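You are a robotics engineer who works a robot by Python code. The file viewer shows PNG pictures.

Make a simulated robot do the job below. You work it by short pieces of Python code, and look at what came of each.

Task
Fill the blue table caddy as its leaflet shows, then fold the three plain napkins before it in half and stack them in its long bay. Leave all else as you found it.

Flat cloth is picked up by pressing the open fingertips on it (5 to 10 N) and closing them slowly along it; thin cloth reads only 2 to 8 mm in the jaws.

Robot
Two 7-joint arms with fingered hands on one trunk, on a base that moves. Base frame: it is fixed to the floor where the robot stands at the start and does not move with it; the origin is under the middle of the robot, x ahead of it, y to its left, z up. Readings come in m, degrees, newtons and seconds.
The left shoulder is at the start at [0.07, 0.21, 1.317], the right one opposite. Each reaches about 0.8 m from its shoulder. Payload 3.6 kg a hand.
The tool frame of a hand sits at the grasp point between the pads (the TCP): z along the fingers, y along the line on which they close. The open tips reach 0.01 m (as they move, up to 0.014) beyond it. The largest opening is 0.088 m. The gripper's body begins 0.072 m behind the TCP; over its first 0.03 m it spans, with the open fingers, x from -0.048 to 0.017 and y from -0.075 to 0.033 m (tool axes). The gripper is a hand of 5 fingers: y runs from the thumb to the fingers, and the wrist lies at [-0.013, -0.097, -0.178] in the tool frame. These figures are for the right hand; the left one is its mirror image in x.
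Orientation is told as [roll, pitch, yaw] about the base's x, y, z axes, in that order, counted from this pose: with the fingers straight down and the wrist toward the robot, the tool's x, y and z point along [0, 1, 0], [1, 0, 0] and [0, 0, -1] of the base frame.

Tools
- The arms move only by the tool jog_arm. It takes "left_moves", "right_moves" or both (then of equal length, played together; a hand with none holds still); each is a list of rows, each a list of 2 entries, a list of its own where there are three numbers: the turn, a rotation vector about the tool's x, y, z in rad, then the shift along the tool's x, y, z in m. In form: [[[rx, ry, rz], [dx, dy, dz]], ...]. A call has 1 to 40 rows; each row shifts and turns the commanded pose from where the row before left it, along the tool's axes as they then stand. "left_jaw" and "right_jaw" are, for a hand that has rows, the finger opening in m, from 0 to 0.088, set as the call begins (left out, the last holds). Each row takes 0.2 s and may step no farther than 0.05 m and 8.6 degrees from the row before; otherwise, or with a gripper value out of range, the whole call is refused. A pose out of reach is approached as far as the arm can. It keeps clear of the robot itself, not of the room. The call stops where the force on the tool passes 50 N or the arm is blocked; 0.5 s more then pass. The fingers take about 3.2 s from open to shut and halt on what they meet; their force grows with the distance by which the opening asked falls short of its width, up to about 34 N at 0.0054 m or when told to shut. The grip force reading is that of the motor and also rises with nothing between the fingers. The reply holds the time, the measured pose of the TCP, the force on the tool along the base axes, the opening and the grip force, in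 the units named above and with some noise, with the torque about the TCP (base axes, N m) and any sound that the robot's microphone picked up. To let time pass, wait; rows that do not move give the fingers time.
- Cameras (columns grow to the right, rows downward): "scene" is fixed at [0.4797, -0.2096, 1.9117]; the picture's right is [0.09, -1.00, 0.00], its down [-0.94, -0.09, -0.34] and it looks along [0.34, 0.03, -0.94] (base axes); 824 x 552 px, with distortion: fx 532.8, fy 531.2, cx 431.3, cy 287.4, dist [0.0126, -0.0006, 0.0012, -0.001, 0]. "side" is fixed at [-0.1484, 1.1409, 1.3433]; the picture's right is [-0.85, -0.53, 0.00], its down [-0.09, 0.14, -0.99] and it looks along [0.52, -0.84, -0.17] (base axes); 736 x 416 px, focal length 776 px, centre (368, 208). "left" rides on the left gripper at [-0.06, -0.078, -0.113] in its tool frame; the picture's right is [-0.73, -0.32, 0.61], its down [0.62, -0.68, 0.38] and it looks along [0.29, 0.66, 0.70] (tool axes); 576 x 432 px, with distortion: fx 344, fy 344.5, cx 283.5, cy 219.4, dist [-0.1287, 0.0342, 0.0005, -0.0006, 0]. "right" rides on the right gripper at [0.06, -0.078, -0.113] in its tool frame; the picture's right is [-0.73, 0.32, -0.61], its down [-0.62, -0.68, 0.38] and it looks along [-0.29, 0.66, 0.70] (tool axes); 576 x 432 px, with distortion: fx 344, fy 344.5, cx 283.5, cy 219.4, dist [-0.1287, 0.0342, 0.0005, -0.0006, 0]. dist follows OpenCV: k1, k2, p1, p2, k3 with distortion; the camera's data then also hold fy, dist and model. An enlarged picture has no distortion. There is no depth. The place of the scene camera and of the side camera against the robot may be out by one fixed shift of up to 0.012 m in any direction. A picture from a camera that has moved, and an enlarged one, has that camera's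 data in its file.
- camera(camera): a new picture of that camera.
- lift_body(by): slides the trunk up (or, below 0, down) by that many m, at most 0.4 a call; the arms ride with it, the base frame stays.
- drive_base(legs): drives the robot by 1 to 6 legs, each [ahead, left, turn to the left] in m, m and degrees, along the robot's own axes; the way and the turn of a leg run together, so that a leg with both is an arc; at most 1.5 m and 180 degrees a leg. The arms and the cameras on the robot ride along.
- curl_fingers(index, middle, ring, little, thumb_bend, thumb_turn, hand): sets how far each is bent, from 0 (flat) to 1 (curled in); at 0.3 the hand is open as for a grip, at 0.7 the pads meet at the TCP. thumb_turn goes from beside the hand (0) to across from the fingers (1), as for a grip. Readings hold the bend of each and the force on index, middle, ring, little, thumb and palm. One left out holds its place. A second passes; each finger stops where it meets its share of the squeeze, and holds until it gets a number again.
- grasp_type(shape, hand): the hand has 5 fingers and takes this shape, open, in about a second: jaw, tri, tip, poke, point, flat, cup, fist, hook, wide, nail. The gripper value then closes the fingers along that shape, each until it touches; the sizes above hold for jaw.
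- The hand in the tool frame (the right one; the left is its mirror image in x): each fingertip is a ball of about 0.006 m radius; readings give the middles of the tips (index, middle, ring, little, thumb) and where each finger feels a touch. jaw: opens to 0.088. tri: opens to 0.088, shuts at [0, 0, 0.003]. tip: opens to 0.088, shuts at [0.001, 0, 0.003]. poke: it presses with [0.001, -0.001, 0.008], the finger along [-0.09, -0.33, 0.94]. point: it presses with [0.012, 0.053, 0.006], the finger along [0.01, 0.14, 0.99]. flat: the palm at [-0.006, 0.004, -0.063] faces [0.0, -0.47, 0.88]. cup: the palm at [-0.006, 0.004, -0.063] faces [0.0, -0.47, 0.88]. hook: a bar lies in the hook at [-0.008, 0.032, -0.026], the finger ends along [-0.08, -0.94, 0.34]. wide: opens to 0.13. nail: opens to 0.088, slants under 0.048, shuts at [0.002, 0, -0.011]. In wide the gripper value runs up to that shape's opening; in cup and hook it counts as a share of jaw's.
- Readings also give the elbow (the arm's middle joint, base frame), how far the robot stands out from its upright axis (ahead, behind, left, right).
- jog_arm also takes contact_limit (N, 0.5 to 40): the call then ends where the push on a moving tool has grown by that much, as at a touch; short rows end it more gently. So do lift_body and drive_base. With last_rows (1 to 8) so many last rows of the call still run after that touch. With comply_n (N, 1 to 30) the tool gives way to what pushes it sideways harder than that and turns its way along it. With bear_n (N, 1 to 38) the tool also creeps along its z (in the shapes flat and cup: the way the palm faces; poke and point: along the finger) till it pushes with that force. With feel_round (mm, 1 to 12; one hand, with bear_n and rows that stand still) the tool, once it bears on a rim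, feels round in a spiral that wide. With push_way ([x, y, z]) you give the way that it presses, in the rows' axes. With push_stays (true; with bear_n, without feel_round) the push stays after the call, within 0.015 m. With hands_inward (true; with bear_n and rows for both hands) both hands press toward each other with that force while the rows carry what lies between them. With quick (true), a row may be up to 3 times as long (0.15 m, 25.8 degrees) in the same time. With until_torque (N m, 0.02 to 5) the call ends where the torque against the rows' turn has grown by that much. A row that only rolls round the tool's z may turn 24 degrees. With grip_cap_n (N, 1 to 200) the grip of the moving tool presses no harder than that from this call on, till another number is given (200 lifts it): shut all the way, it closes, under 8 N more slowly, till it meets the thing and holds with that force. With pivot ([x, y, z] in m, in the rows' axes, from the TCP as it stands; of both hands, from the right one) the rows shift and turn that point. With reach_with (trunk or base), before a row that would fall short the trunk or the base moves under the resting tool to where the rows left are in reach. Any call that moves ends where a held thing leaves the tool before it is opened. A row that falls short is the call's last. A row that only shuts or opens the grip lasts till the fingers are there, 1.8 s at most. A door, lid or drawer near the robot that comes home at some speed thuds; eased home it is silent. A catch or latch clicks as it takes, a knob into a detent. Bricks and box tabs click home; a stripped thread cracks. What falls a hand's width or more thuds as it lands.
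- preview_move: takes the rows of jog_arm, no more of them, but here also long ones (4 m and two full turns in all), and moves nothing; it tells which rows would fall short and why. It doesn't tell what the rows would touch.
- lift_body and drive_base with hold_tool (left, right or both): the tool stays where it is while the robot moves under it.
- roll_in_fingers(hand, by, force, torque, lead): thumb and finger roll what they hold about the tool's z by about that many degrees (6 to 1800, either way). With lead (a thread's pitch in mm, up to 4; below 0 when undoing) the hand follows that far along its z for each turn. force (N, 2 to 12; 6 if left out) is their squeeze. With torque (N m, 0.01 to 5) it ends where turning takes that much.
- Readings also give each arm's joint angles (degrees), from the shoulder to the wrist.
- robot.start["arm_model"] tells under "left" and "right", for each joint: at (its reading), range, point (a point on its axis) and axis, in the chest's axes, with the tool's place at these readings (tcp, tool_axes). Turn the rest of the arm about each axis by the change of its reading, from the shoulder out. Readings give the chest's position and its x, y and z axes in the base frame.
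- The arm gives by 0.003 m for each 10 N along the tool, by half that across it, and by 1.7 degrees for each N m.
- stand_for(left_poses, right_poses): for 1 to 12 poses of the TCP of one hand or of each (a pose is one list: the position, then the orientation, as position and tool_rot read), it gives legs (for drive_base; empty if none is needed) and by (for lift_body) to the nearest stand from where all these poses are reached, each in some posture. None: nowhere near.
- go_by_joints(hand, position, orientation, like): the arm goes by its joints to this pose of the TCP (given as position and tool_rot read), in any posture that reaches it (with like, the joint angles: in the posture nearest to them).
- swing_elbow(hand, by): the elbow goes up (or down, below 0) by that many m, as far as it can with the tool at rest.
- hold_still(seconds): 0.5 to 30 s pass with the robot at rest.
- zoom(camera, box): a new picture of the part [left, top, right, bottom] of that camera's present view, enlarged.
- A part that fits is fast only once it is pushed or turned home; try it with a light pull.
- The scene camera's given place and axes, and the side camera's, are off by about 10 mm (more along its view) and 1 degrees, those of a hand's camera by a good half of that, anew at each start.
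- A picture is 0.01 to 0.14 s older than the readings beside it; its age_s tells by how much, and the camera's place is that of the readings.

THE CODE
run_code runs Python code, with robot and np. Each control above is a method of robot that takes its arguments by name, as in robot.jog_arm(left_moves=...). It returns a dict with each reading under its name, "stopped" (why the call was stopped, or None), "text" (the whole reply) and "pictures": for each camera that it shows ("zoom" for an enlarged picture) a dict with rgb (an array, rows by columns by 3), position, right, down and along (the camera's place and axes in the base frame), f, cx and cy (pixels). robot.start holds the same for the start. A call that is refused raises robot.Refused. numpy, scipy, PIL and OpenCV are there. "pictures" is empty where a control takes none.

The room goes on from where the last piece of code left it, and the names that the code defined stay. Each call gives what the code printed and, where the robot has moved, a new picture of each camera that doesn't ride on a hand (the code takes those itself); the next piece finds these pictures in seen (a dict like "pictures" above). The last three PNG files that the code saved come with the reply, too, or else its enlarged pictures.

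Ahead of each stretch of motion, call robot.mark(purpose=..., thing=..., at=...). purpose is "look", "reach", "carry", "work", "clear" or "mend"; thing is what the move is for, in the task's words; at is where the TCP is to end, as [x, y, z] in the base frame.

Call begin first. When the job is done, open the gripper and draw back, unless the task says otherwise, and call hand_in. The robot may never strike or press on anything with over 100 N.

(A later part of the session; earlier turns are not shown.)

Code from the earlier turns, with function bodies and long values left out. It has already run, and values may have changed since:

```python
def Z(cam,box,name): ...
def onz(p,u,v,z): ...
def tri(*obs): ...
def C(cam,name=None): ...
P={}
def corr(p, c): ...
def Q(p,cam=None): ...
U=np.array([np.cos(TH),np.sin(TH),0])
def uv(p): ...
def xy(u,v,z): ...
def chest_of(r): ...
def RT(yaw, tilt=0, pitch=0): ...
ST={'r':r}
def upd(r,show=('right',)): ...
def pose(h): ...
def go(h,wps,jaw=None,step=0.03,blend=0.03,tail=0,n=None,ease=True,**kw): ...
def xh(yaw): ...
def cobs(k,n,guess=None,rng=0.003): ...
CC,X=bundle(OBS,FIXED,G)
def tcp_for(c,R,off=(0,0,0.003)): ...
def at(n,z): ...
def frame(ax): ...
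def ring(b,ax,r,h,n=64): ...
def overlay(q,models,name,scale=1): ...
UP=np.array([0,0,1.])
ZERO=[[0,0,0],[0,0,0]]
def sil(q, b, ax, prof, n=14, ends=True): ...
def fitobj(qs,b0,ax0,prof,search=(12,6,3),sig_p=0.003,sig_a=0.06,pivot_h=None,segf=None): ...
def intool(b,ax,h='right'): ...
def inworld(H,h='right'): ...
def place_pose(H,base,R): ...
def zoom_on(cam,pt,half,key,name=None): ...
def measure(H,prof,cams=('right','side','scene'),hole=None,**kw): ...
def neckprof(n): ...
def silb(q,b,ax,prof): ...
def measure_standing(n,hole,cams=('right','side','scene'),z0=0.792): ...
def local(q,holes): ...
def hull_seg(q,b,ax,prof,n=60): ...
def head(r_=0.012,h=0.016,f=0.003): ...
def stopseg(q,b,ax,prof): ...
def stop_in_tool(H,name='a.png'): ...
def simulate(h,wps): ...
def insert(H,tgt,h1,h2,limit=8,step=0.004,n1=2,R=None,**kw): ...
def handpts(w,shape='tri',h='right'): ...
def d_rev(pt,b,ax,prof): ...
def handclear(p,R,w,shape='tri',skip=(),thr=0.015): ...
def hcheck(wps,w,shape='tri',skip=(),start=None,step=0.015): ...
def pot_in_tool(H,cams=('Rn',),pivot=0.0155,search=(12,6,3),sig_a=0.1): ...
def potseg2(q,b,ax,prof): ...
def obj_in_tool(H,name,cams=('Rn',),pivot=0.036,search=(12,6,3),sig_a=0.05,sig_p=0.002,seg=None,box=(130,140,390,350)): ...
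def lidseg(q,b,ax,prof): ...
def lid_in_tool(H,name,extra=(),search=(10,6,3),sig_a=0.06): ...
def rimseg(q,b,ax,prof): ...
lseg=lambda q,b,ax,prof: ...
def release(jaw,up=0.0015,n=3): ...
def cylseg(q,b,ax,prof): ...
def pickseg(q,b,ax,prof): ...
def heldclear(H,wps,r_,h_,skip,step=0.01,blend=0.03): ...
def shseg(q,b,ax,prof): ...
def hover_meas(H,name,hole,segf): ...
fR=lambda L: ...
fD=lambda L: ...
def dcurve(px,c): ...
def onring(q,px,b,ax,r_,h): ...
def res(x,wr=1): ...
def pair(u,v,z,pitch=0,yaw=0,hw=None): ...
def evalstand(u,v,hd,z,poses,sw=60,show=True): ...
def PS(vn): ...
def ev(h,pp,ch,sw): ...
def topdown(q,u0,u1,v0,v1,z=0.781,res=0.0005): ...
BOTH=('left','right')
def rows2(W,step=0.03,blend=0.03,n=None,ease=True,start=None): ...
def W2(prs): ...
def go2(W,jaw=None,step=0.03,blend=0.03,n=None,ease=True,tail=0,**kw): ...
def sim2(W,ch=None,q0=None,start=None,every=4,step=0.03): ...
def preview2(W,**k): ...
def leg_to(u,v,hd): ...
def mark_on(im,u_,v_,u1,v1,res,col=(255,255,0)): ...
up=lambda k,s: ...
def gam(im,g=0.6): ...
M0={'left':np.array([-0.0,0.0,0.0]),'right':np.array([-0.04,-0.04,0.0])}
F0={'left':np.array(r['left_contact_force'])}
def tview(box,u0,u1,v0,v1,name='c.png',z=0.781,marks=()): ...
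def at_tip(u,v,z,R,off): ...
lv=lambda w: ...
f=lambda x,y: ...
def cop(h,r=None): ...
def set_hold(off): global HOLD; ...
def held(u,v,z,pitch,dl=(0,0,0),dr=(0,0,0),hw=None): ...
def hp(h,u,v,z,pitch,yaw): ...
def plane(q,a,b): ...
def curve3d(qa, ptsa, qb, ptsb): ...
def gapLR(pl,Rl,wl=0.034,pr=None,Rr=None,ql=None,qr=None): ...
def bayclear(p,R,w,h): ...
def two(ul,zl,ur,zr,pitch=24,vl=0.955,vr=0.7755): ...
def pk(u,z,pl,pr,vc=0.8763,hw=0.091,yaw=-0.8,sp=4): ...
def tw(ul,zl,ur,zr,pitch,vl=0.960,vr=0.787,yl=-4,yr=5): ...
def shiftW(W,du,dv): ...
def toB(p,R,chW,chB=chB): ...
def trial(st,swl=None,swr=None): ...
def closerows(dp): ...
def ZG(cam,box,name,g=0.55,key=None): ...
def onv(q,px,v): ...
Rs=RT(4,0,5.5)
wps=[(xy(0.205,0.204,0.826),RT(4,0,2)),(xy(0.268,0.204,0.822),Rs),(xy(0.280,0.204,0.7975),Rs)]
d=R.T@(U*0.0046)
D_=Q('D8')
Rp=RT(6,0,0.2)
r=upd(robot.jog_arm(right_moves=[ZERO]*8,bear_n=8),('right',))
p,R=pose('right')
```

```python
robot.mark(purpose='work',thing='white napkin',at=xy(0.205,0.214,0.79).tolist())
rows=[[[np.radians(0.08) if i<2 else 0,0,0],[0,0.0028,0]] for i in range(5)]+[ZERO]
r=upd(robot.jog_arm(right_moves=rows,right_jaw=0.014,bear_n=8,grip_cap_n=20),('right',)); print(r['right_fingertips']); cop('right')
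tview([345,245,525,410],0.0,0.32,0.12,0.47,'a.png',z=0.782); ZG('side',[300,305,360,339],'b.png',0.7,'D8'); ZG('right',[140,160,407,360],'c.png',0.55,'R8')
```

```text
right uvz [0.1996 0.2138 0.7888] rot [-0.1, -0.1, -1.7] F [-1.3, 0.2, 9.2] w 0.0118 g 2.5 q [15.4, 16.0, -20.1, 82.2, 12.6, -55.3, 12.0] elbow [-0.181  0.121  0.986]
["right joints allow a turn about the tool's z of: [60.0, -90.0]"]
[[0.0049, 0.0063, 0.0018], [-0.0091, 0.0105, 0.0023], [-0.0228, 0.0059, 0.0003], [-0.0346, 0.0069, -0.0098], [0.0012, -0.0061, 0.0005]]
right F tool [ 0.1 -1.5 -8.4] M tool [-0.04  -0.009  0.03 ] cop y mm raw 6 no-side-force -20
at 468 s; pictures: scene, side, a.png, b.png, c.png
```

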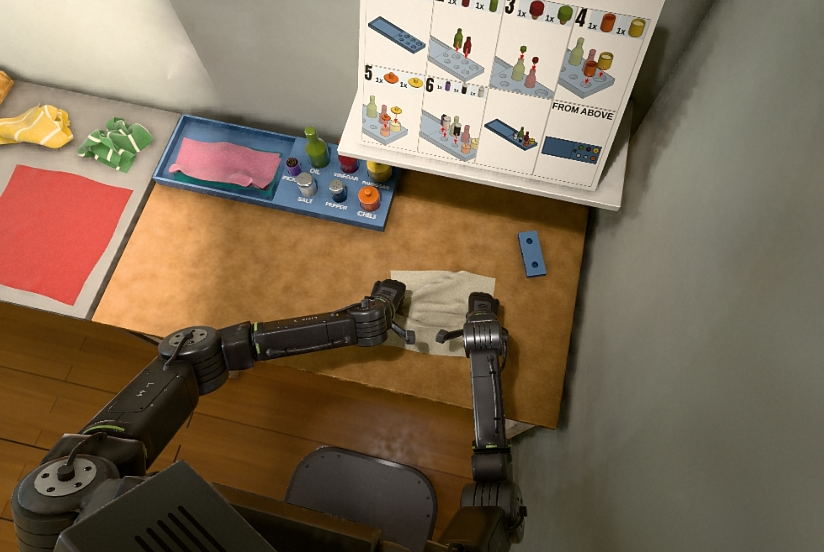

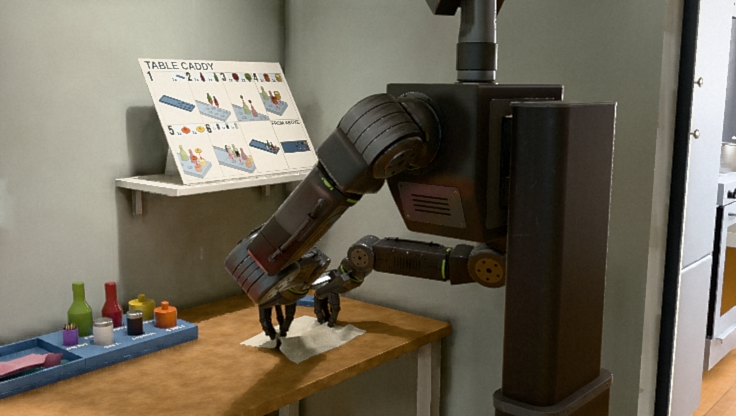

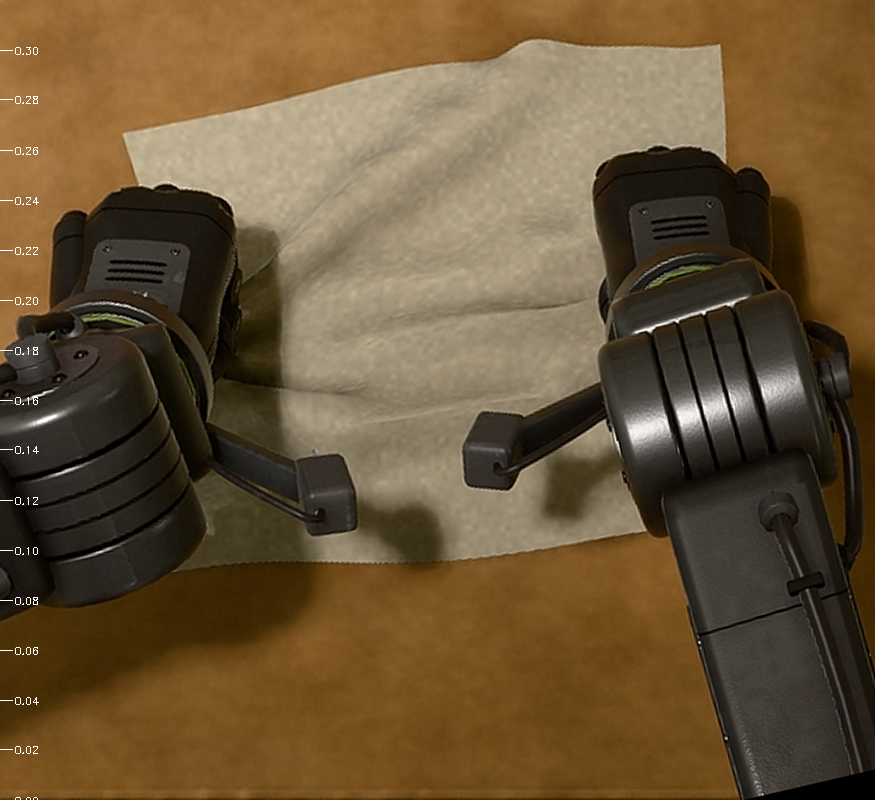

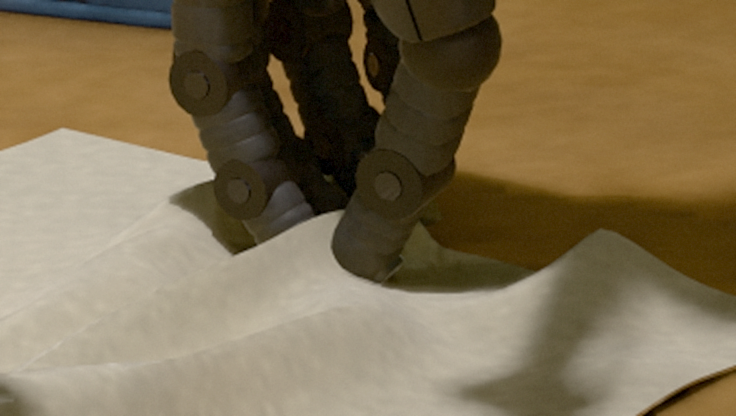

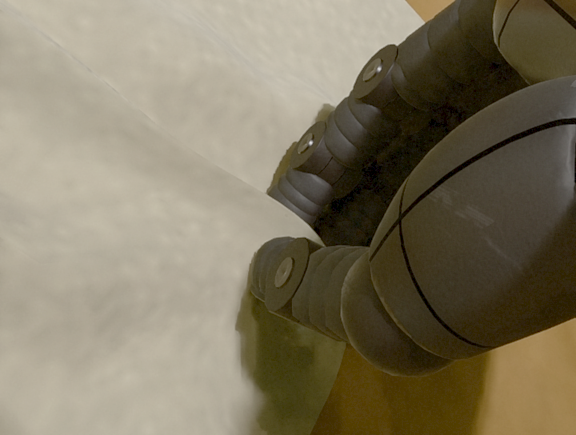

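```python
r=upd(robot.jog_arm(right_moves=[ZERO]*4,right_jaw=0.0,bear_n=4,grip_cap_n=15),('right',)); print(r['right_fingertips'])
robot.mark(purpose='carry',thing='white napkin',at=xy(0.496,0.787,0.825).tolist())
R_r=pose('right')[1]
r=upd(robot.jog_arm(right_moves=[[[0,0,0],(R_r.T@(UP*d)).tolist()] for d in [0.001,0.002,0.003,0.005,0.006,0.005,0.003]]),('right',)); print(r['right_fingertips'])
tview([345,245,525,410],0.0,0.32,0.12,0.47,'a.png',z=0.782); ZG('side',[235,295,395,385],'b.png',0.7,'D8'); ZG('right',[140,160,407,360],'c.png',0.55,'R8')
```

```text
right uvz [0.199  0.2138 0.79  ] rot [-0.1, 0.1, -1.7] F [-0.5, -0.1, 3.4] w 0.0022 g 14.9 q [15.2, 16.1, -20.0, 82.9, 12.6, -55.8, 12.1] elbow [-0.182  0.121  0.985]
["right joints allow a turn about the tool's z of: [60.0, -90.0]"]
[[0.0041, 0.006, 0.0026], [-0.0095, 0.0042, 0.0019], [-0.0235, 0.0011, -0.0003], [-0.0359, 0.0025, -0.0102], [0.0, -0.005, 0.0008]]
right uvz [0.1997 0.2136 0.8134] rot [0.0, 0.2, -1.7] F [-0.3, 0.1, 0.1] w 0.0015 g 15.1 q [15.5, 16.9, -19.5, 87.3, 13.2, -60.3, 12.6] elbow [-0.18   0.116  0.987]
["right joints allow a turn about the tool's z of: [60.0, -100.0]"]
[[0.0056, 0.006, 0.0029], [-0.0095, 0.0042, 0.0019], [-0.023, -0.0002, 0.0002], [-0.0359, 0.0013, -0.0102], [0.0003, -0.0041, 0.0007]]
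at 472 s; pictures: scene, side, a.png, b.png, c.png
```

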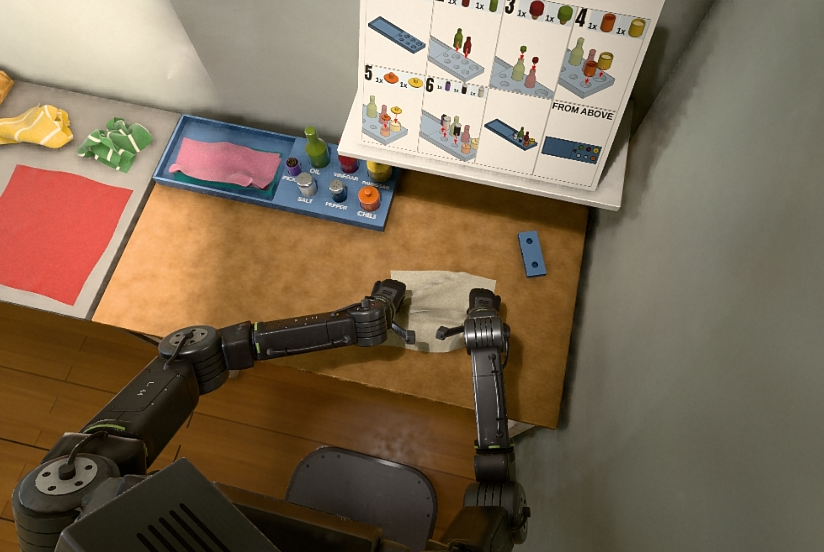

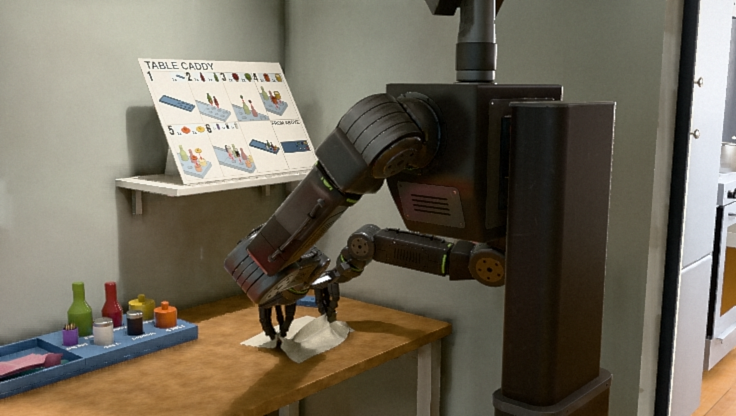

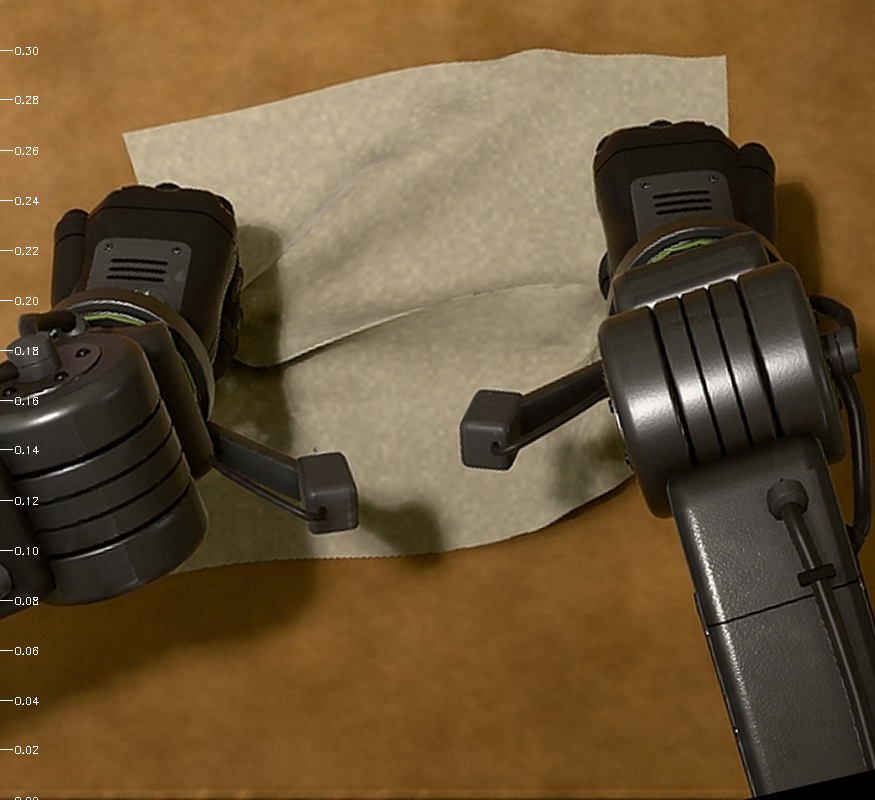

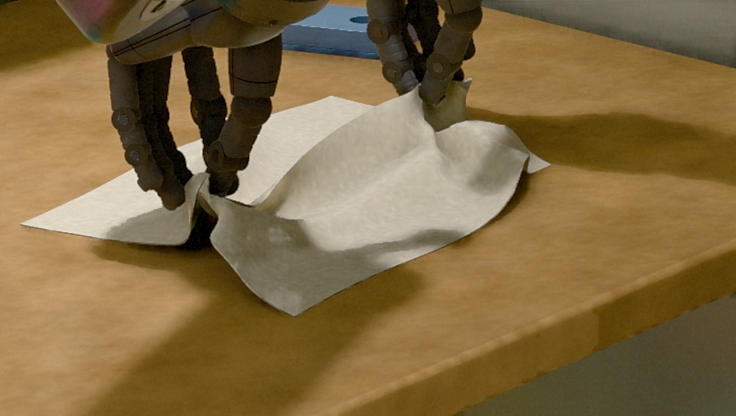

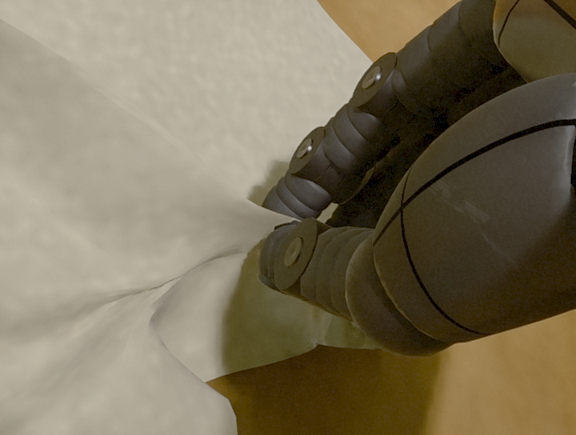

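```python
W=W2([tw(0.184,0.86,0.198,0.86,10,vl=0.386,vr=0.208,yl=-3,yr=5),tw(0.192,0.91,0.198,0.91,20,vl=0.389,vr=0.206,yl=-3,yr=4),tw(0.205,0.94,0.205,0.94,23,vl=0.390,vr=0.206,yl=-3,yr=4)])
sim2(W,step=0.015,every=3); preview2(W,step=0.015)
```

```text
0 | l [0.18, 0.38, 0.82] e0.000 [43, 12, -76, 79, 8, -67, 72] sw57 wall0.32 sh0.23 | r [0.2, 0.21, 0.82] e0.000 [15, 17, -19, 88, 13, -60, 13] sw26 wall0.06 sh0.21 gap0.017
 3 | l [0.18, 0.39, 0.86] e0.000 [44, 15, -77, 88, 2, -71, 75] sw58 wall0.32 sh0.23 | r [0.2, 0.21, 0.86] e0.000 [11, 19, -17, 98, 10, -57, 15] sw26 wall0.05 sh0.21 gap0.023
 6 | l [0.19, 0.39, 0.9] e0.000 [45, 18, -77, 95, -6, -74, 78] sw58 wall0.33 sh0.22 | r [0.2, 0.21, 0.9] e0.000 [7, 20, -15, 106, 7, -54, 17] sw25 wall0.05 sh0.21 gap0.027
 9 | l [0.2, 0.39, 0.94] e0.000 [47, 19, -76, 99, -8, -76, 78] sw59 wall0.33 sh0.20 | r [0.2, 0.21, 0.94] e0.000 [7, 20, -13, 111, 6, -54, 18] sw25 wall0.04 sh0.20 gap0.029
10 | l [0.2, 0.39, 0.94] e0.000 [47, 19, -76, 99, -8, -76, 77] sw59 wall0.33 sh0.20 | r [0.2, 0.21, 0.94] e0.000 [7, 20, -13, 111, 6, -54, 18] sw25 wall0.04 sh0.20 gap0.030
every row is in reach
left fingertips at the last pose, as now bent (base frame): [[0.846, -0.101, 0.937], [0.859, -0.09, 0.941], [0.855, -0.074, 0.938], [0.854, -0.061, 0.949], [0.847, -0.093, 0.939]]
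right fingertips at the last pose, as now bent (base frame): [[0.832, -0.276, 0.94], [0.829, -0.289, 0.94], [0.823, -0.303, 0.94], [0.82, -0.316, 0.95], [0.821, -0.28, 0.938]]
at 472 s; pictures: scene, side
```

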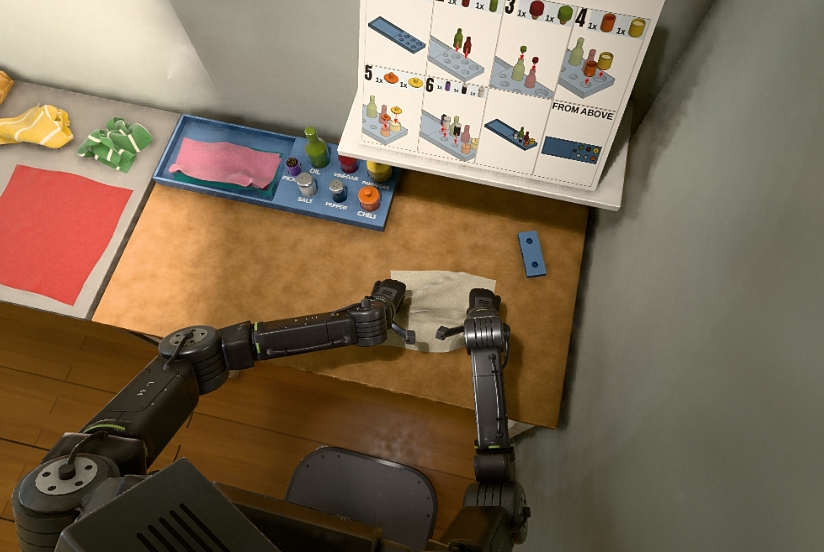

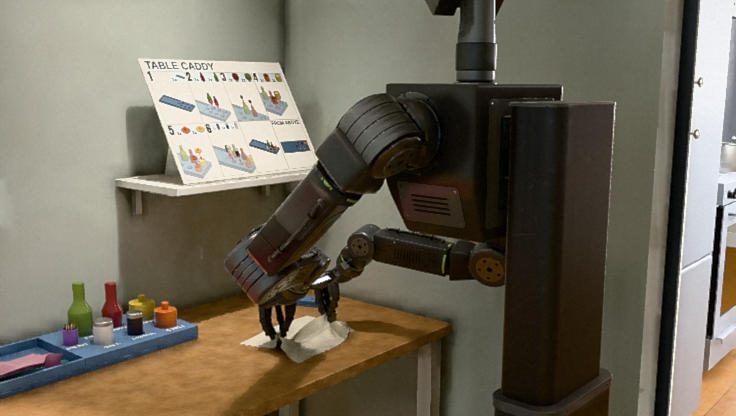

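```python
W=W2([tw(0.185,0.86,0.199,0.86,10,vl=0.390,vr=0.213,yl=-3,yr=5),tw(0.196,0.91,0.202,0.91,20,vl=0.400,vr=0.218,yl=-3,yr=4),tw(0.215,0.94,0.215,0.94,23,vl=0.412,vr=0.229,yl=-3,yr=4)])
r=go2(W,step=0.014,blend=0.03); print(r['stands out'])
ZG('side',[220,250,380,340],'a.png',0.7,'D8'); P['L4']=C('left','b.png'); P['R4']=C('right','c.png')
```

```text
left uvz [0.2153 0.4126 0.9401] rot [0.0, -22.9, -10.5] F [-0.3, -0.4, -1.7] w 0.0022 g 15.0 q [47.1, 22.2, -75.0, 100.1, -6.8, -74.1, 76.8] elbow [-0.055  0.704  1.07 ]
right uvz [0.2145 0.2298 0.94  ] rot [0.0, -22.9, -3.8] F [-0.1, 1.9, -0.2] w 0.0 g 15.3 q [9.4, 16.2, -15.5, 109.6, 2.2, -55.6, 18.4] elbow [-0.21   0.119  0.977]
["left joints allow a turn about the tool's z of: [80.0, -10.0]", "right joints allow a turn about the tool's z of: [40.0, -240.0]"]
   left err mm [0.3 0.6 0.1] deg 0.2 sw 61
   right err mm [-0.5  0.8  0. ] deg 0.1 sw 21
   chest [-0.3475  0.409   1.2651]
[0.6, 0.27, 0.36, 0.35]
at 475 s; pictures: scene, side, a.png, b.png, c.png
```

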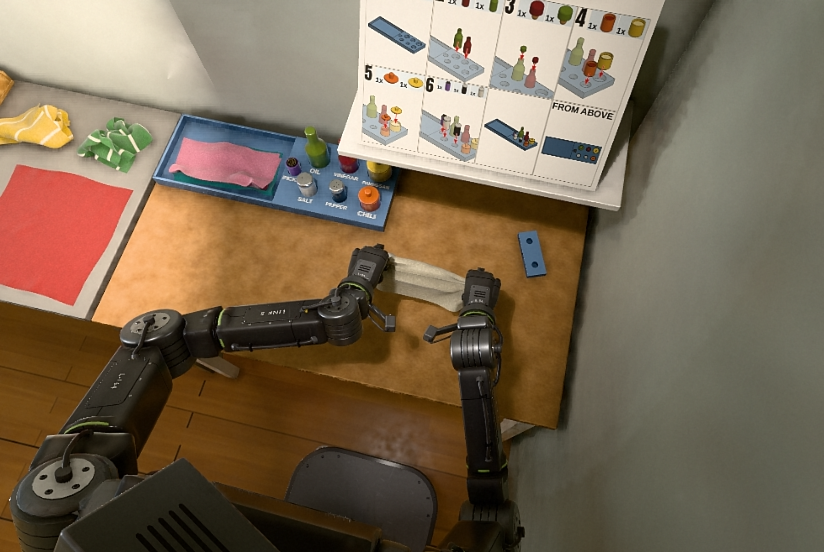

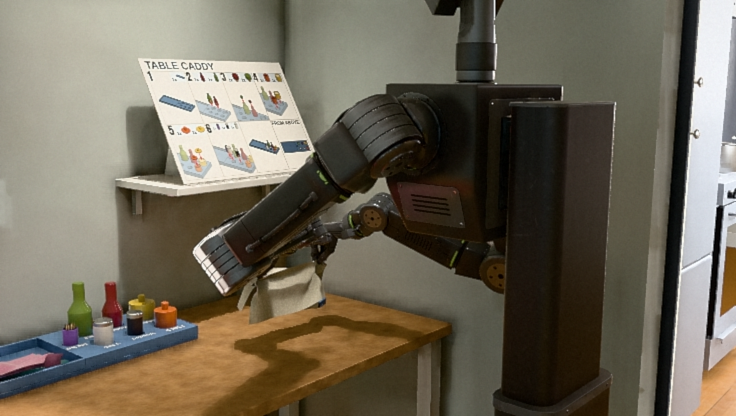

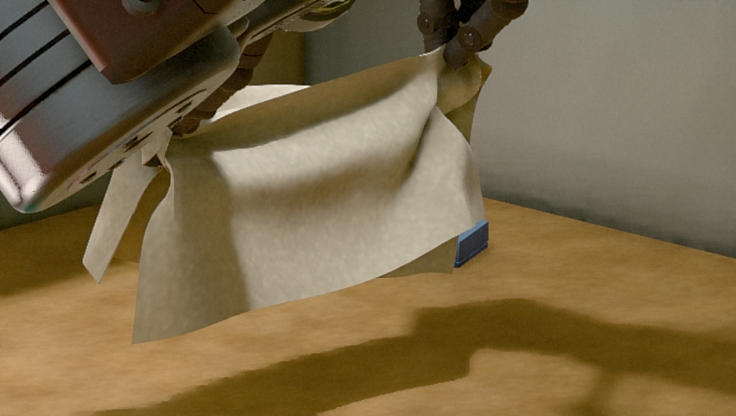

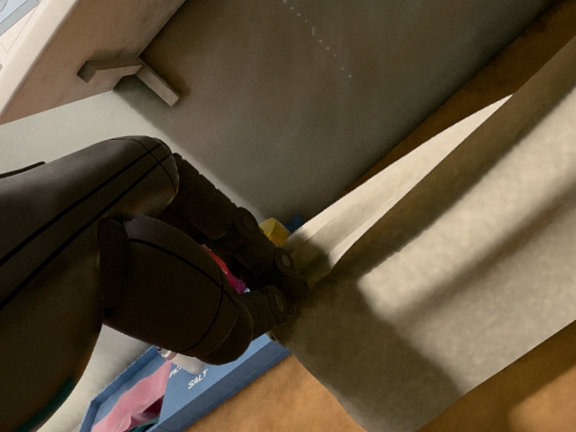

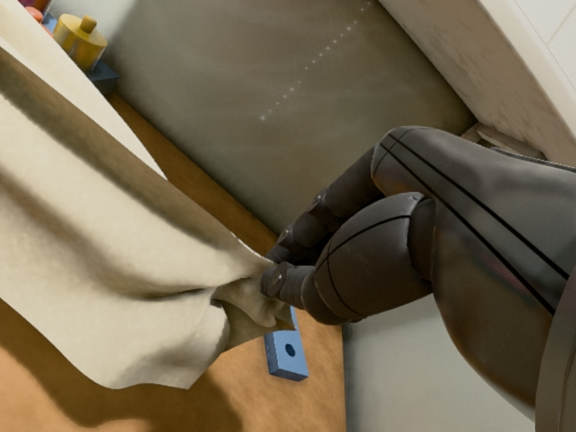

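```python
ZG('right',[130,230,330,400],'a.png',0.7,'R8'); ZG('scene',[375,235,495,315],'b.png',0.8,'S8'); ZG('side',[290,250,345,315],'c.png',0.6,'D9')
D_=Q('D8')
X_,e=tri((D_,484,222),(Q('R4'),188,389)); print('near R',uv(X_),e)
```

```text
near R [0.2075 0.2136 0.8497] [0.0005066987512165566, 0.0005066987512166027]
at 476 s; pictures: a.png, b.png, c.png
```

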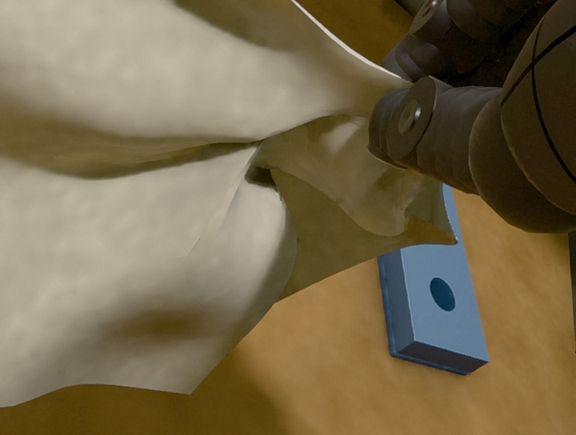

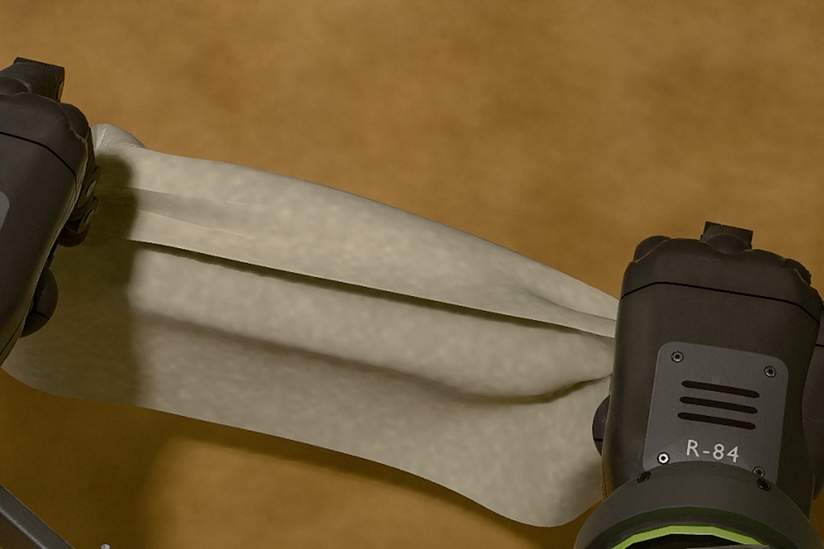

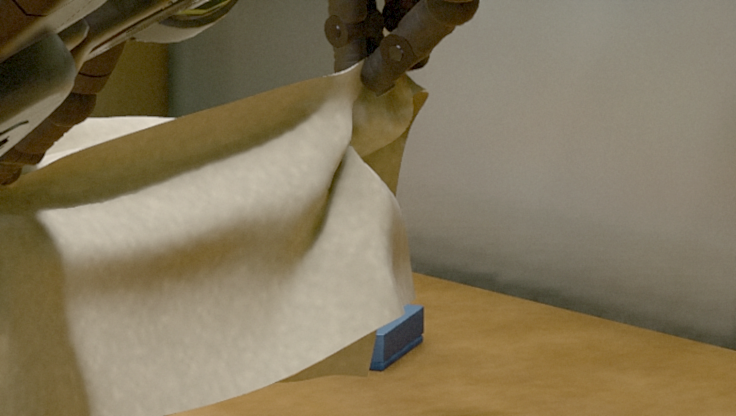

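```python
robot.mark(purpose='mend',thing='white napkin',at=xy(0.215,0.23,0.94).tolist())
d=0.075*U+0.045*UP
def shake(h,seq):
    R=pose(h)[1]; return [[[0,0,0],(R.T@(s*d)).tolist()] for s in seq]
seq=[1,0,-1,1,-1,0,0]
r=upd(robot.jog_arm(left_moves=shake('left',seq),right_moves=shake('right',seq),quick=True),BOTH)
ZG('side',[220,250,380,340],'a.png',0.7,'D8'); ZG('scene',[375,235,495,315],'b.png',0.8,'S8'); P['R4']=C('right','c.png')
```

```text
left uvz [0.2164 0.4135 0.9387] rot [0.0, -22.9, -10.5] F [-0.5, -0.6, -0.8] w 0.0022 g 15.3 q [47.1, 22.2, -75.0, 99.8, -6.8, -73.8, 76.8] elbow [-0.055  0.705  1.07 ]
right uvz [0.2152 0.2295 0.9393] rot [0.0, -22.9, -3.8] F [0.3, 2.1, 0.1] w 0.0 g 15.3 q [9.5, 16.2, -15.5, 109.4, 2.3, -55.4, 18.4] elbow [-0.21   0.118  0.977]
["left joints allow a turn about the tool's z of: [80.0, -10.0]", "right joints allow a turn about the tool's z of: [40.0, -240.0]"]
at 479 s; pictures: scene, side, a.png, b.png, c.png
```

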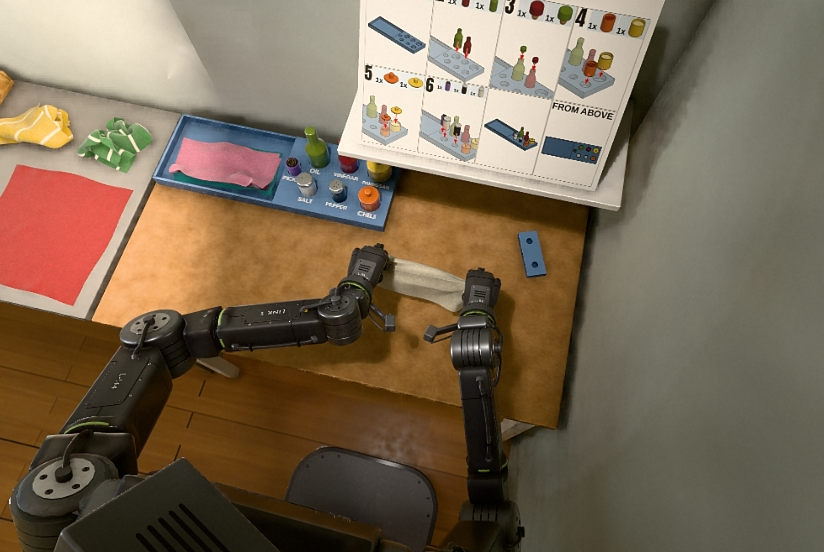

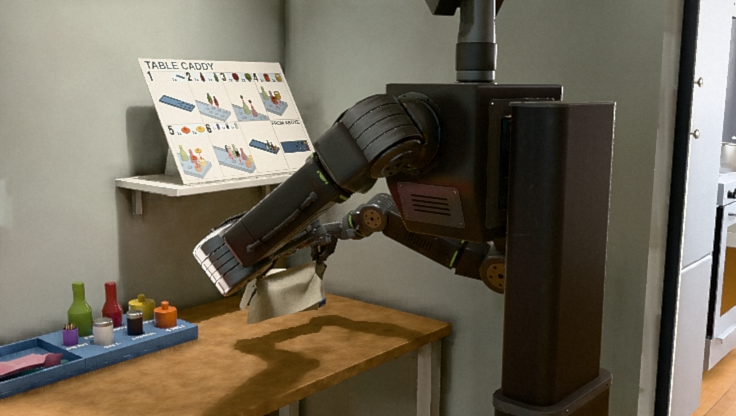

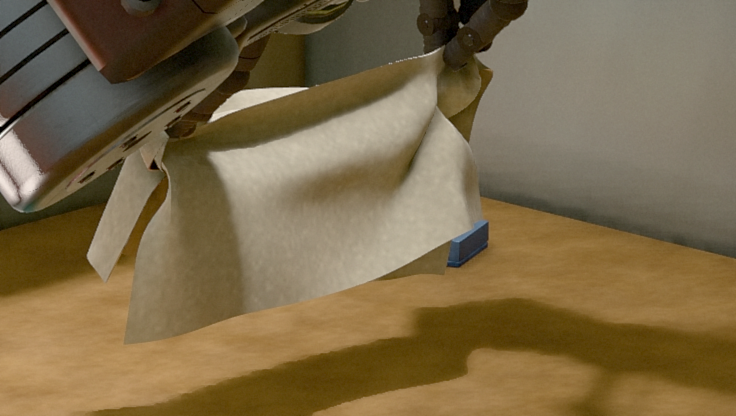

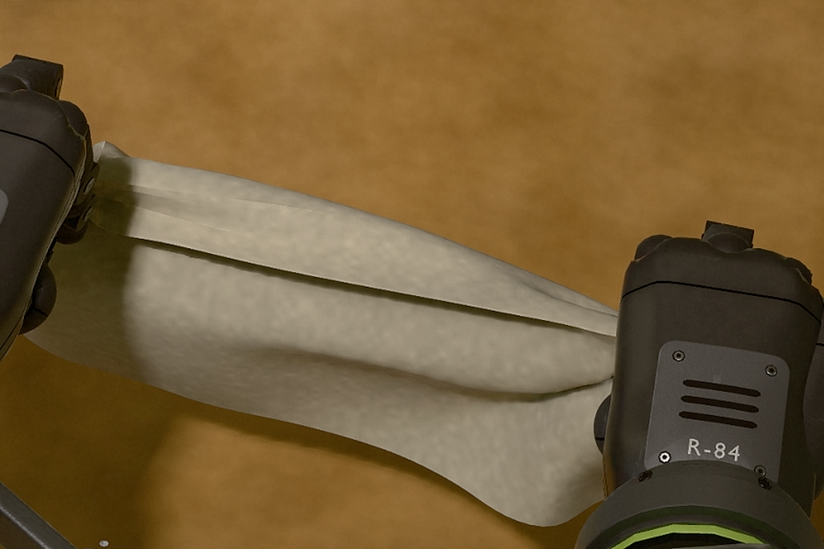

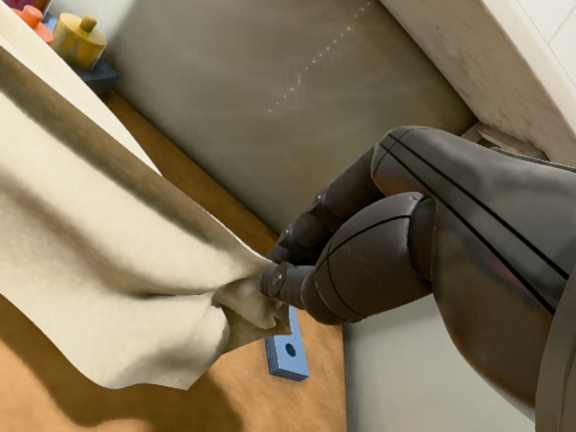

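```python
ZG('right',[190,255,310,345],'a.png',0.6,'R8'); ZG('side',[302,254,338,290],'b.png',0.55,'D9'); ZG('side',[236,268,276,308],'c.png',0.55,'D10')
print(ST['r']['right_fingertips'],ST['r']['left_fingertips'])
```

```text
[[0.002, 0.0062, 0.0037], [-0.0085, 0.0032, 0.002], [-0.0231, -0.0013, 0.0002], [-0.0361, 0.0017, -0.0097], [0.0003, -0.0041, 0.0007]] [[-0.0048, -0.0054, 0.0011], [0.0089, 0.0068, 0.0014], [0.023, -0.0011, 0.001], [0.036, 0.0005, -0.0095], [0.0029, -0.0037, -0.0015]]
at 481 s; pictures: a.png, b.png, c.png
```

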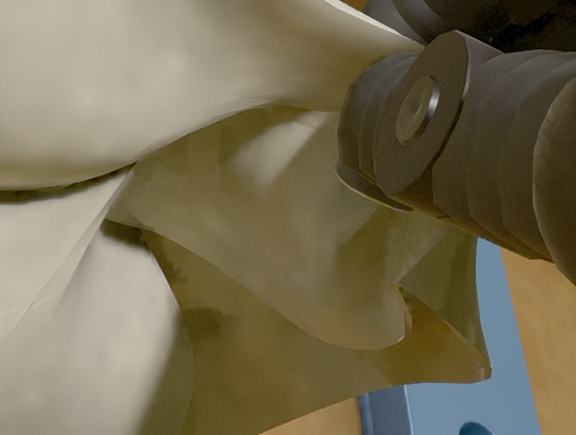

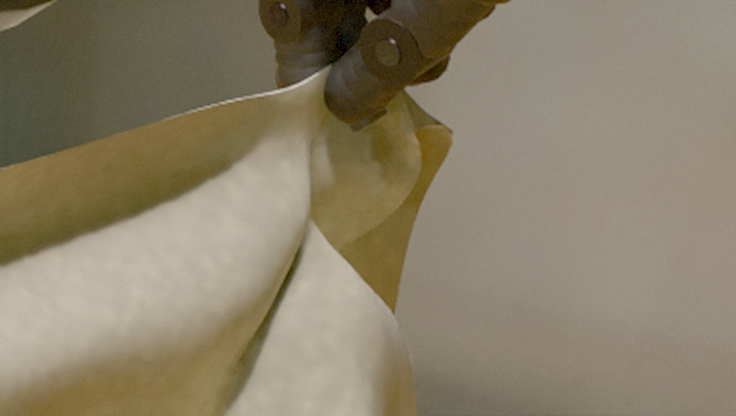

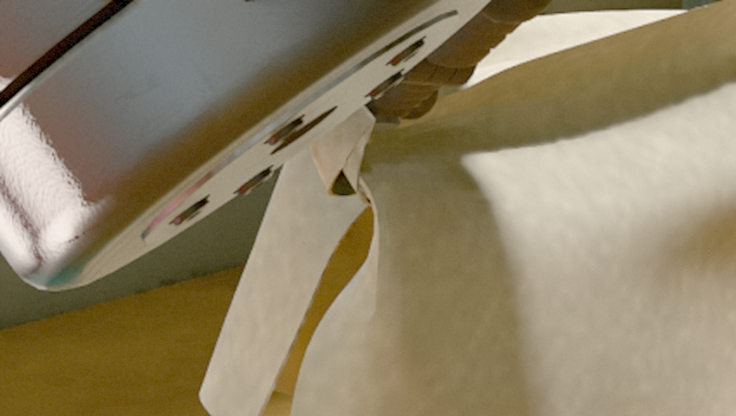

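```python
print(leg_to(-0.238,0.885,-0.9))
robot.mark(purpose='carry',thing='white napkin',at=xy(0.496,0.785,0.83).tolist())
r=upd(robot.drive_base(legs=[leg_to(-0.238,0.885,-0.9)]),BOTH)
print(r['robot x, y, heading'],uv(chest_of(r)[0]))
P['S4']=ZG('scene',[170,130,350,250],'a.png',0.9); P['D4']=ZG('side',[0,290,200,403],'b.png',0.8); P['R4']=C('right','c.png'); P['L4']=C('left')
```

```text
[0.10159869996261996, 0.4746382180280168, 0.20000000000000107]
left uvz [0.3254 0.8817 0.9388] rot [0.0, -22.9, -10.1] F [-0.3, -0.8, -1.0] w 0.0022 g 15.1 q [47.1, 22.2, -75.0, 99.8, -6.8, -73.8, 76.8] elbow [0.053 1.171 1.07 ]
right uvz [0.3251 0.6981 0.9395] rot [-0.1, -22.9, -3.5] F [0.0, 1.6, -0.1] w 0.0 g 15.1 q [9.4, 16.2, -15.6, 109.4, 2.2, -55.5, 18.4] elbow [-0.099  0.584  0.977]
[0.471, 0.4455, -8.4] [-0.2384  0.8745  1.2652]
at 485 s; pictures: scene, side, a.png, b.png, c.png
```

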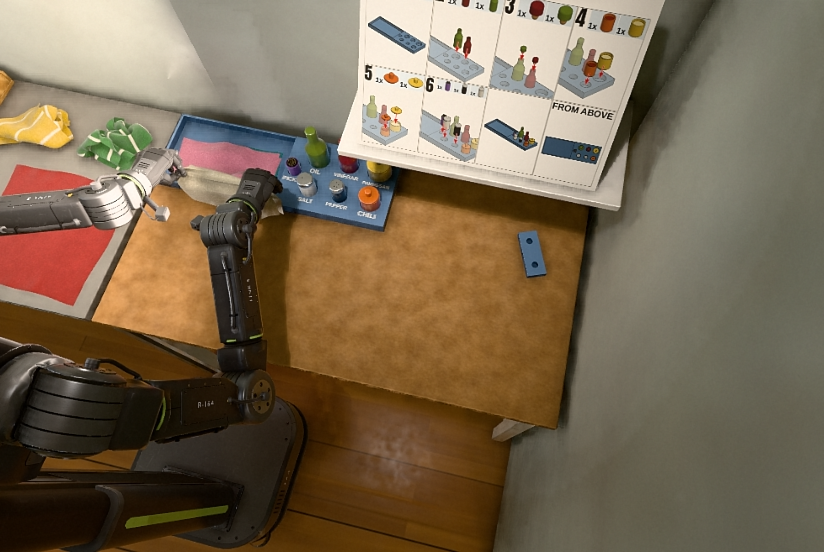

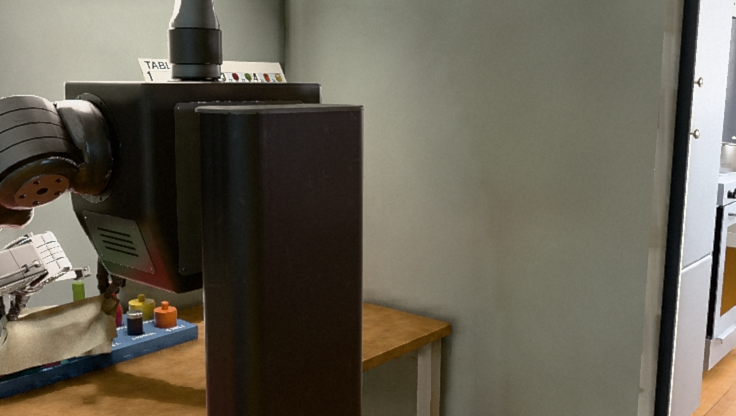

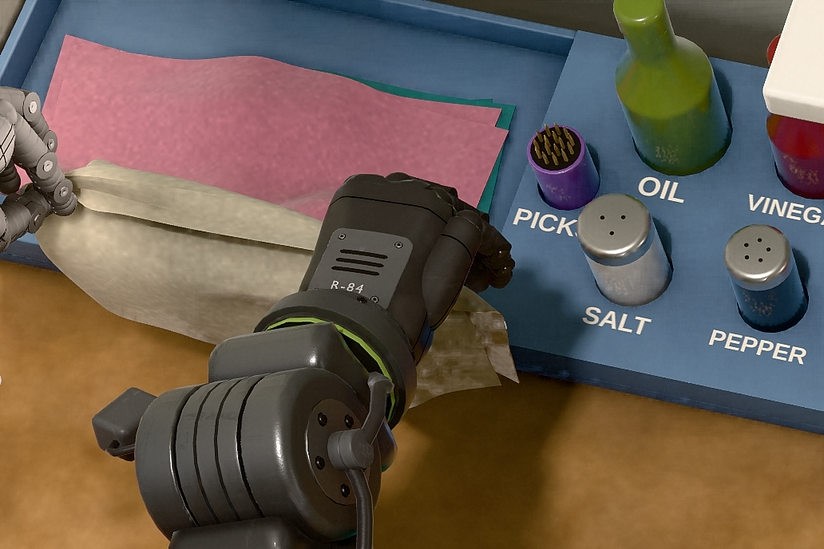

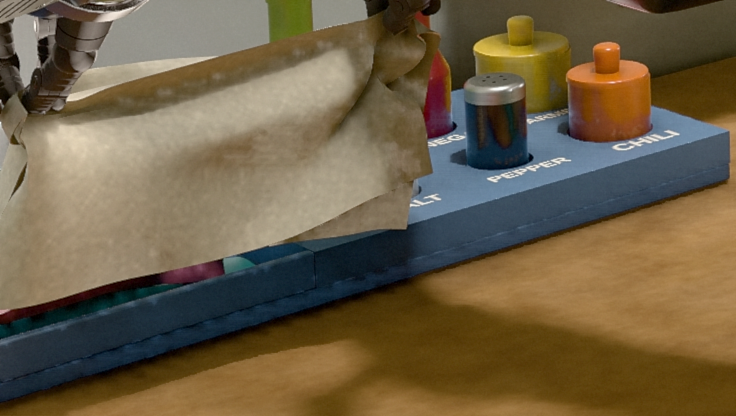

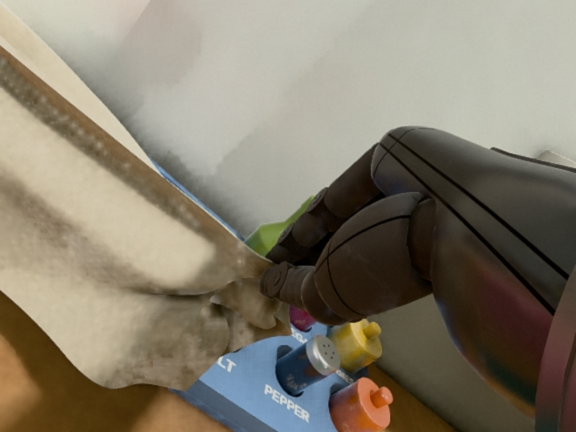

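```python
import inspect
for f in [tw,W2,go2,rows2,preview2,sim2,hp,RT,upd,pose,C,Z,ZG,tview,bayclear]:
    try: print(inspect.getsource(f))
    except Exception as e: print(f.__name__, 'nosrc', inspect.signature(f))
print(ST['r']['text'])
C('scene','S_w0'); C('side','D_w0')
```

```text
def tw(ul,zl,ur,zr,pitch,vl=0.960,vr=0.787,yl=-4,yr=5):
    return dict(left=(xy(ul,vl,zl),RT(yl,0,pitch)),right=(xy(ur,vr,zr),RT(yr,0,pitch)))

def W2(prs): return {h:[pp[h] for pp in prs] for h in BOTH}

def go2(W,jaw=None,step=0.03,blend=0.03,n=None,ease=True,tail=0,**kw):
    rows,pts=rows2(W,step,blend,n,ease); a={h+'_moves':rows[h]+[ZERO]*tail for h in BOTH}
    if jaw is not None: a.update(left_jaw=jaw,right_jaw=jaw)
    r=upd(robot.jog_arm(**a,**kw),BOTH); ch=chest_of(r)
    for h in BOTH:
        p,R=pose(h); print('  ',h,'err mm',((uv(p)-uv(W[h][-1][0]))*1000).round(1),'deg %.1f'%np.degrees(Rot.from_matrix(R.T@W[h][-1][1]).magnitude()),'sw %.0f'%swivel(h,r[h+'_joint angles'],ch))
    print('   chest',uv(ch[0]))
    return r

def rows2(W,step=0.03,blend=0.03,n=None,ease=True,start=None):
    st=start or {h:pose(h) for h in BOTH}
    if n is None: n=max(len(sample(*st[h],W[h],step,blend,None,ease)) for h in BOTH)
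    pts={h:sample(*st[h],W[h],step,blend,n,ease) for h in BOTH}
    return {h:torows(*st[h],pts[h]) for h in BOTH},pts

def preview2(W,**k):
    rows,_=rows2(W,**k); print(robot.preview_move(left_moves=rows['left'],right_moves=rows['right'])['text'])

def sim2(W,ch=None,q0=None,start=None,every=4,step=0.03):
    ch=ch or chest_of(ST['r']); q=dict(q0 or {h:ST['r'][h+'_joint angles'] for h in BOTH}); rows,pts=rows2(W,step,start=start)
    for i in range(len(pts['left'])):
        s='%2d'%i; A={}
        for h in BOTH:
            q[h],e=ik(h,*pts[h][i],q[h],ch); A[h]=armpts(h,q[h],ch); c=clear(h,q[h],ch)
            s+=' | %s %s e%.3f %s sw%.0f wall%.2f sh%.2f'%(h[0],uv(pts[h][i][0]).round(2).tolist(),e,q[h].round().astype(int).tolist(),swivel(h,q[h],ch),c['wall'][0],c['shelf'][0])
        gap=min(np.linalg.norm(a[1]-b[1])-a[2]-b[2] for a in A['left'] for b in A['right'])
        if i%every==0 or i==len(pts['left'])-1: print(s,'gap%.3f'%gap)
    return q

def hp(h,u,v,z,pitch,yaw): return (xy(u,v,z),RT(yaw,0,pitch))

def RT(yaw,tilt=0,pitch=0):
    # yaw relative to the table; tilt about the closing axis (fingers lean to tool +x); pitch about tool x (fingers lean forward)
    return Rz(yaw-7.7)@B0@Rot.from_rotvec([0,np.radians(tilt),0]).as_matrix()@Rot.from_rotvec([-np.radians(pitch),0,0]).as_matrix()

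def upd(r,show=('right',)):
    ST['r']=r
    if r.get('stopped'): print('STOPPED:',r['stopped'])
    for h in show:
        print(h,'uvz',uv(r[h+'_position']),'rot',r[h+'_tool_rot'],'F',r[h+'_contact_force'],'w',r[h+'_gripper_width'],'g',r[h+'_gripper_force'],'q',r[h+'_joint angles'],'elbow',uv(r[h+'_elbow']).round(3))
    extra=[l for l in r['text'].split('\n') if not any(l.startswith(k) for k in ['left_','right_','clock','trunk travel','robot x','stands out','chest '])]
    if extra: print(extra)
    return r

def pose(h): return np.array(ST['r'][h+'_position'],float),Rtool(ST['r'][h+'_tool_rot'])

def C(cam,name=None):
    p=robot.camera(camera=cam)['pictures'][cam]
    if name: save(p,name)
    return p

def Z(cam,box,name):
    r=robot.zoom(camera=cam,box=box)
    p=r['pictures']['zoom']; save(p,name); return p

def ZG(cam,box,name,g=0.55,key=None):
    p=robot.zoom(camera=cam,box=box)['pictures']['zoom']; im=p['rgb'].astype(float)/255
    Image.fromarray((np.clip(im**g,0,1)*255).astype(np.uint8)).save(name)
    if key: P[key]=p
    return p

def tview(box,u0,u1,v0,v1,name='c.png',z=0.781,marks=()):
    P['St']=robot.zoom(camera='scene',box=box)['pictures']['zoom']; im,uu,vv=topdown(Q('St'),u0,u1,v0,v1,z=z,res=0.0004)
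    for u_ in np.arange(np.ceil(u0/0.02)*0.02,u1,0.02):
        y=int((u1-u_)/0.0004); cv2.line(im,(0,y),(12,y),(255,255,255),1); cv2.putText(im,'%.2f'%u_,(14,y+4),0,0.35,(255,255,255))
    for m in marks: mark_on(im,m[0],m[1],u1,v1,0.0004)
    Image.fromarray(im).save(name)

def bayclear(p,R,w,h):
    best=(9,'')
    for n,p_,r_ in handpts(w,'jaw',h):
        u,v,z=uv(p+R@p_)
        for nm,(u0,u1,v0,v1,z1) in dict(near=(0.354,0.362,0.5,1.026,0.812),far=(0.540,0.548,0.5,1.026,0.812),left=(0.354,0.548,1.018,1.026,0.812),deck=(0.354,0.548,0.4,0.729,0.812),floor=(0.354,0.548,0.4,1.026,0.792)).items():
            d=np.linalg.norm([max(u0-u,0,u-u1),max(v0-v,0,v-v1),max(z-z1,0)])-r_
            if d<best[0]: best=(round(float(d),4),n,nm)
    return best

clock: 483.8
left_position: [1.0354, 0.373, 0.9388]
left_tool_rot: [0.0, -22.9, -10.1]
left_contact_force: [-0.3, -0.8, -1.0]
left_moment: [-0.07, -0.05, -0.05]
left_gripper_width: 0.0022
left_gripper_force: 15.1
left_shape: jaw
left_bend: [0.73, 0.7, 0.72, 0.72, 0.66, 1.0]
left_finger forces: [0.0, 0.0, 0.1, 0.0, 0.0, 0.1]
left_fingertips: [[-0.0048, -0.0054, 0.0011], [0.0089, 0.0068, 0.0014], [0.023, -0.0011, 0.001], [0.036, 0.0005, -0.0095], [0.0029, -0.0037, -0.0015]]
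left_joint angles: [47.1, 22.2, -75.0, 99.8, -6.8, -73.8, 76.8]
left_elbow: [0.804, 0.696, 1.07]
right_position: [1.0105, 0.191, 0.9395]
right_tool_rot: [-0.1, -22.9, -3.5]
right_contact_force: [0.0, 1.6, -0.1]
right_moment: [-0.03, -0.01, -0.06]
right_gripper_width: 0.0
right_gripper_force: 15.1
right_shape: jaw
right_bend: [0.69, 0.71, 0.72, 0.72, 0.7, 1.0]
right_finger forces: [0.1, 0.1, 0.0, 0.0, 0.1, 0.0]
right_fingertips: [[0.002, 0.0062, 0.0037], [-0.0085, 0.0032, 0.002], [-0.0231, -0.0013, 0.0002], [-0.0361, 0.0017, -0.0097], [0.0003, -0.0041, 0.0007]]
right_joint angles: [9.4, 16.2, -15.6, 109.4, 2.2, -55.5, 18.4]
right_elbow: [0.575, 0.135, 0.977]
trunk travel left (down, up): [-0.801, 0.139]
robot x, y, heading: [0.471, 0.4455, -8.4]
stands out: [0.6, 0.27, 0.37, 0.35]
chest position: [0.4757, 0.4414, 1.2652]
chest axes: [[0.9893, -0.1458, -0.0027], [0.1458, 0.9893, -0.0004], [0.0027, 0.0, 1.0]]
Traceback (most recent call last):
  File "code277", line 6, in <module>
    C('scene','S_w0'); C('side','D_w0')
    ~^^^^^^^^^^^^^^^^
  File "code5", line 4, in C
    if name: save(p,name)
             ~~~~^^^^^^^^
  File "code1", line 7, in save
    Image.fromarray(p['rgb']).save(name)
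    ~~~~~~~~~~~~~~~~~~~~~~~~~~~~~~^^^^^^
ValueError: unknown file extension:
at 485 s; pictures: none, as the robot has not moved
```

```python
P['S']=C('scene','a.png'); P['D']=C('side','b.png')
tview([150,100,320,214],0.25,0.57,0.65,1.05,'c.png',z=0.80)
```

```text
at 485 s; pictures: a.png, b.png, c.png
```

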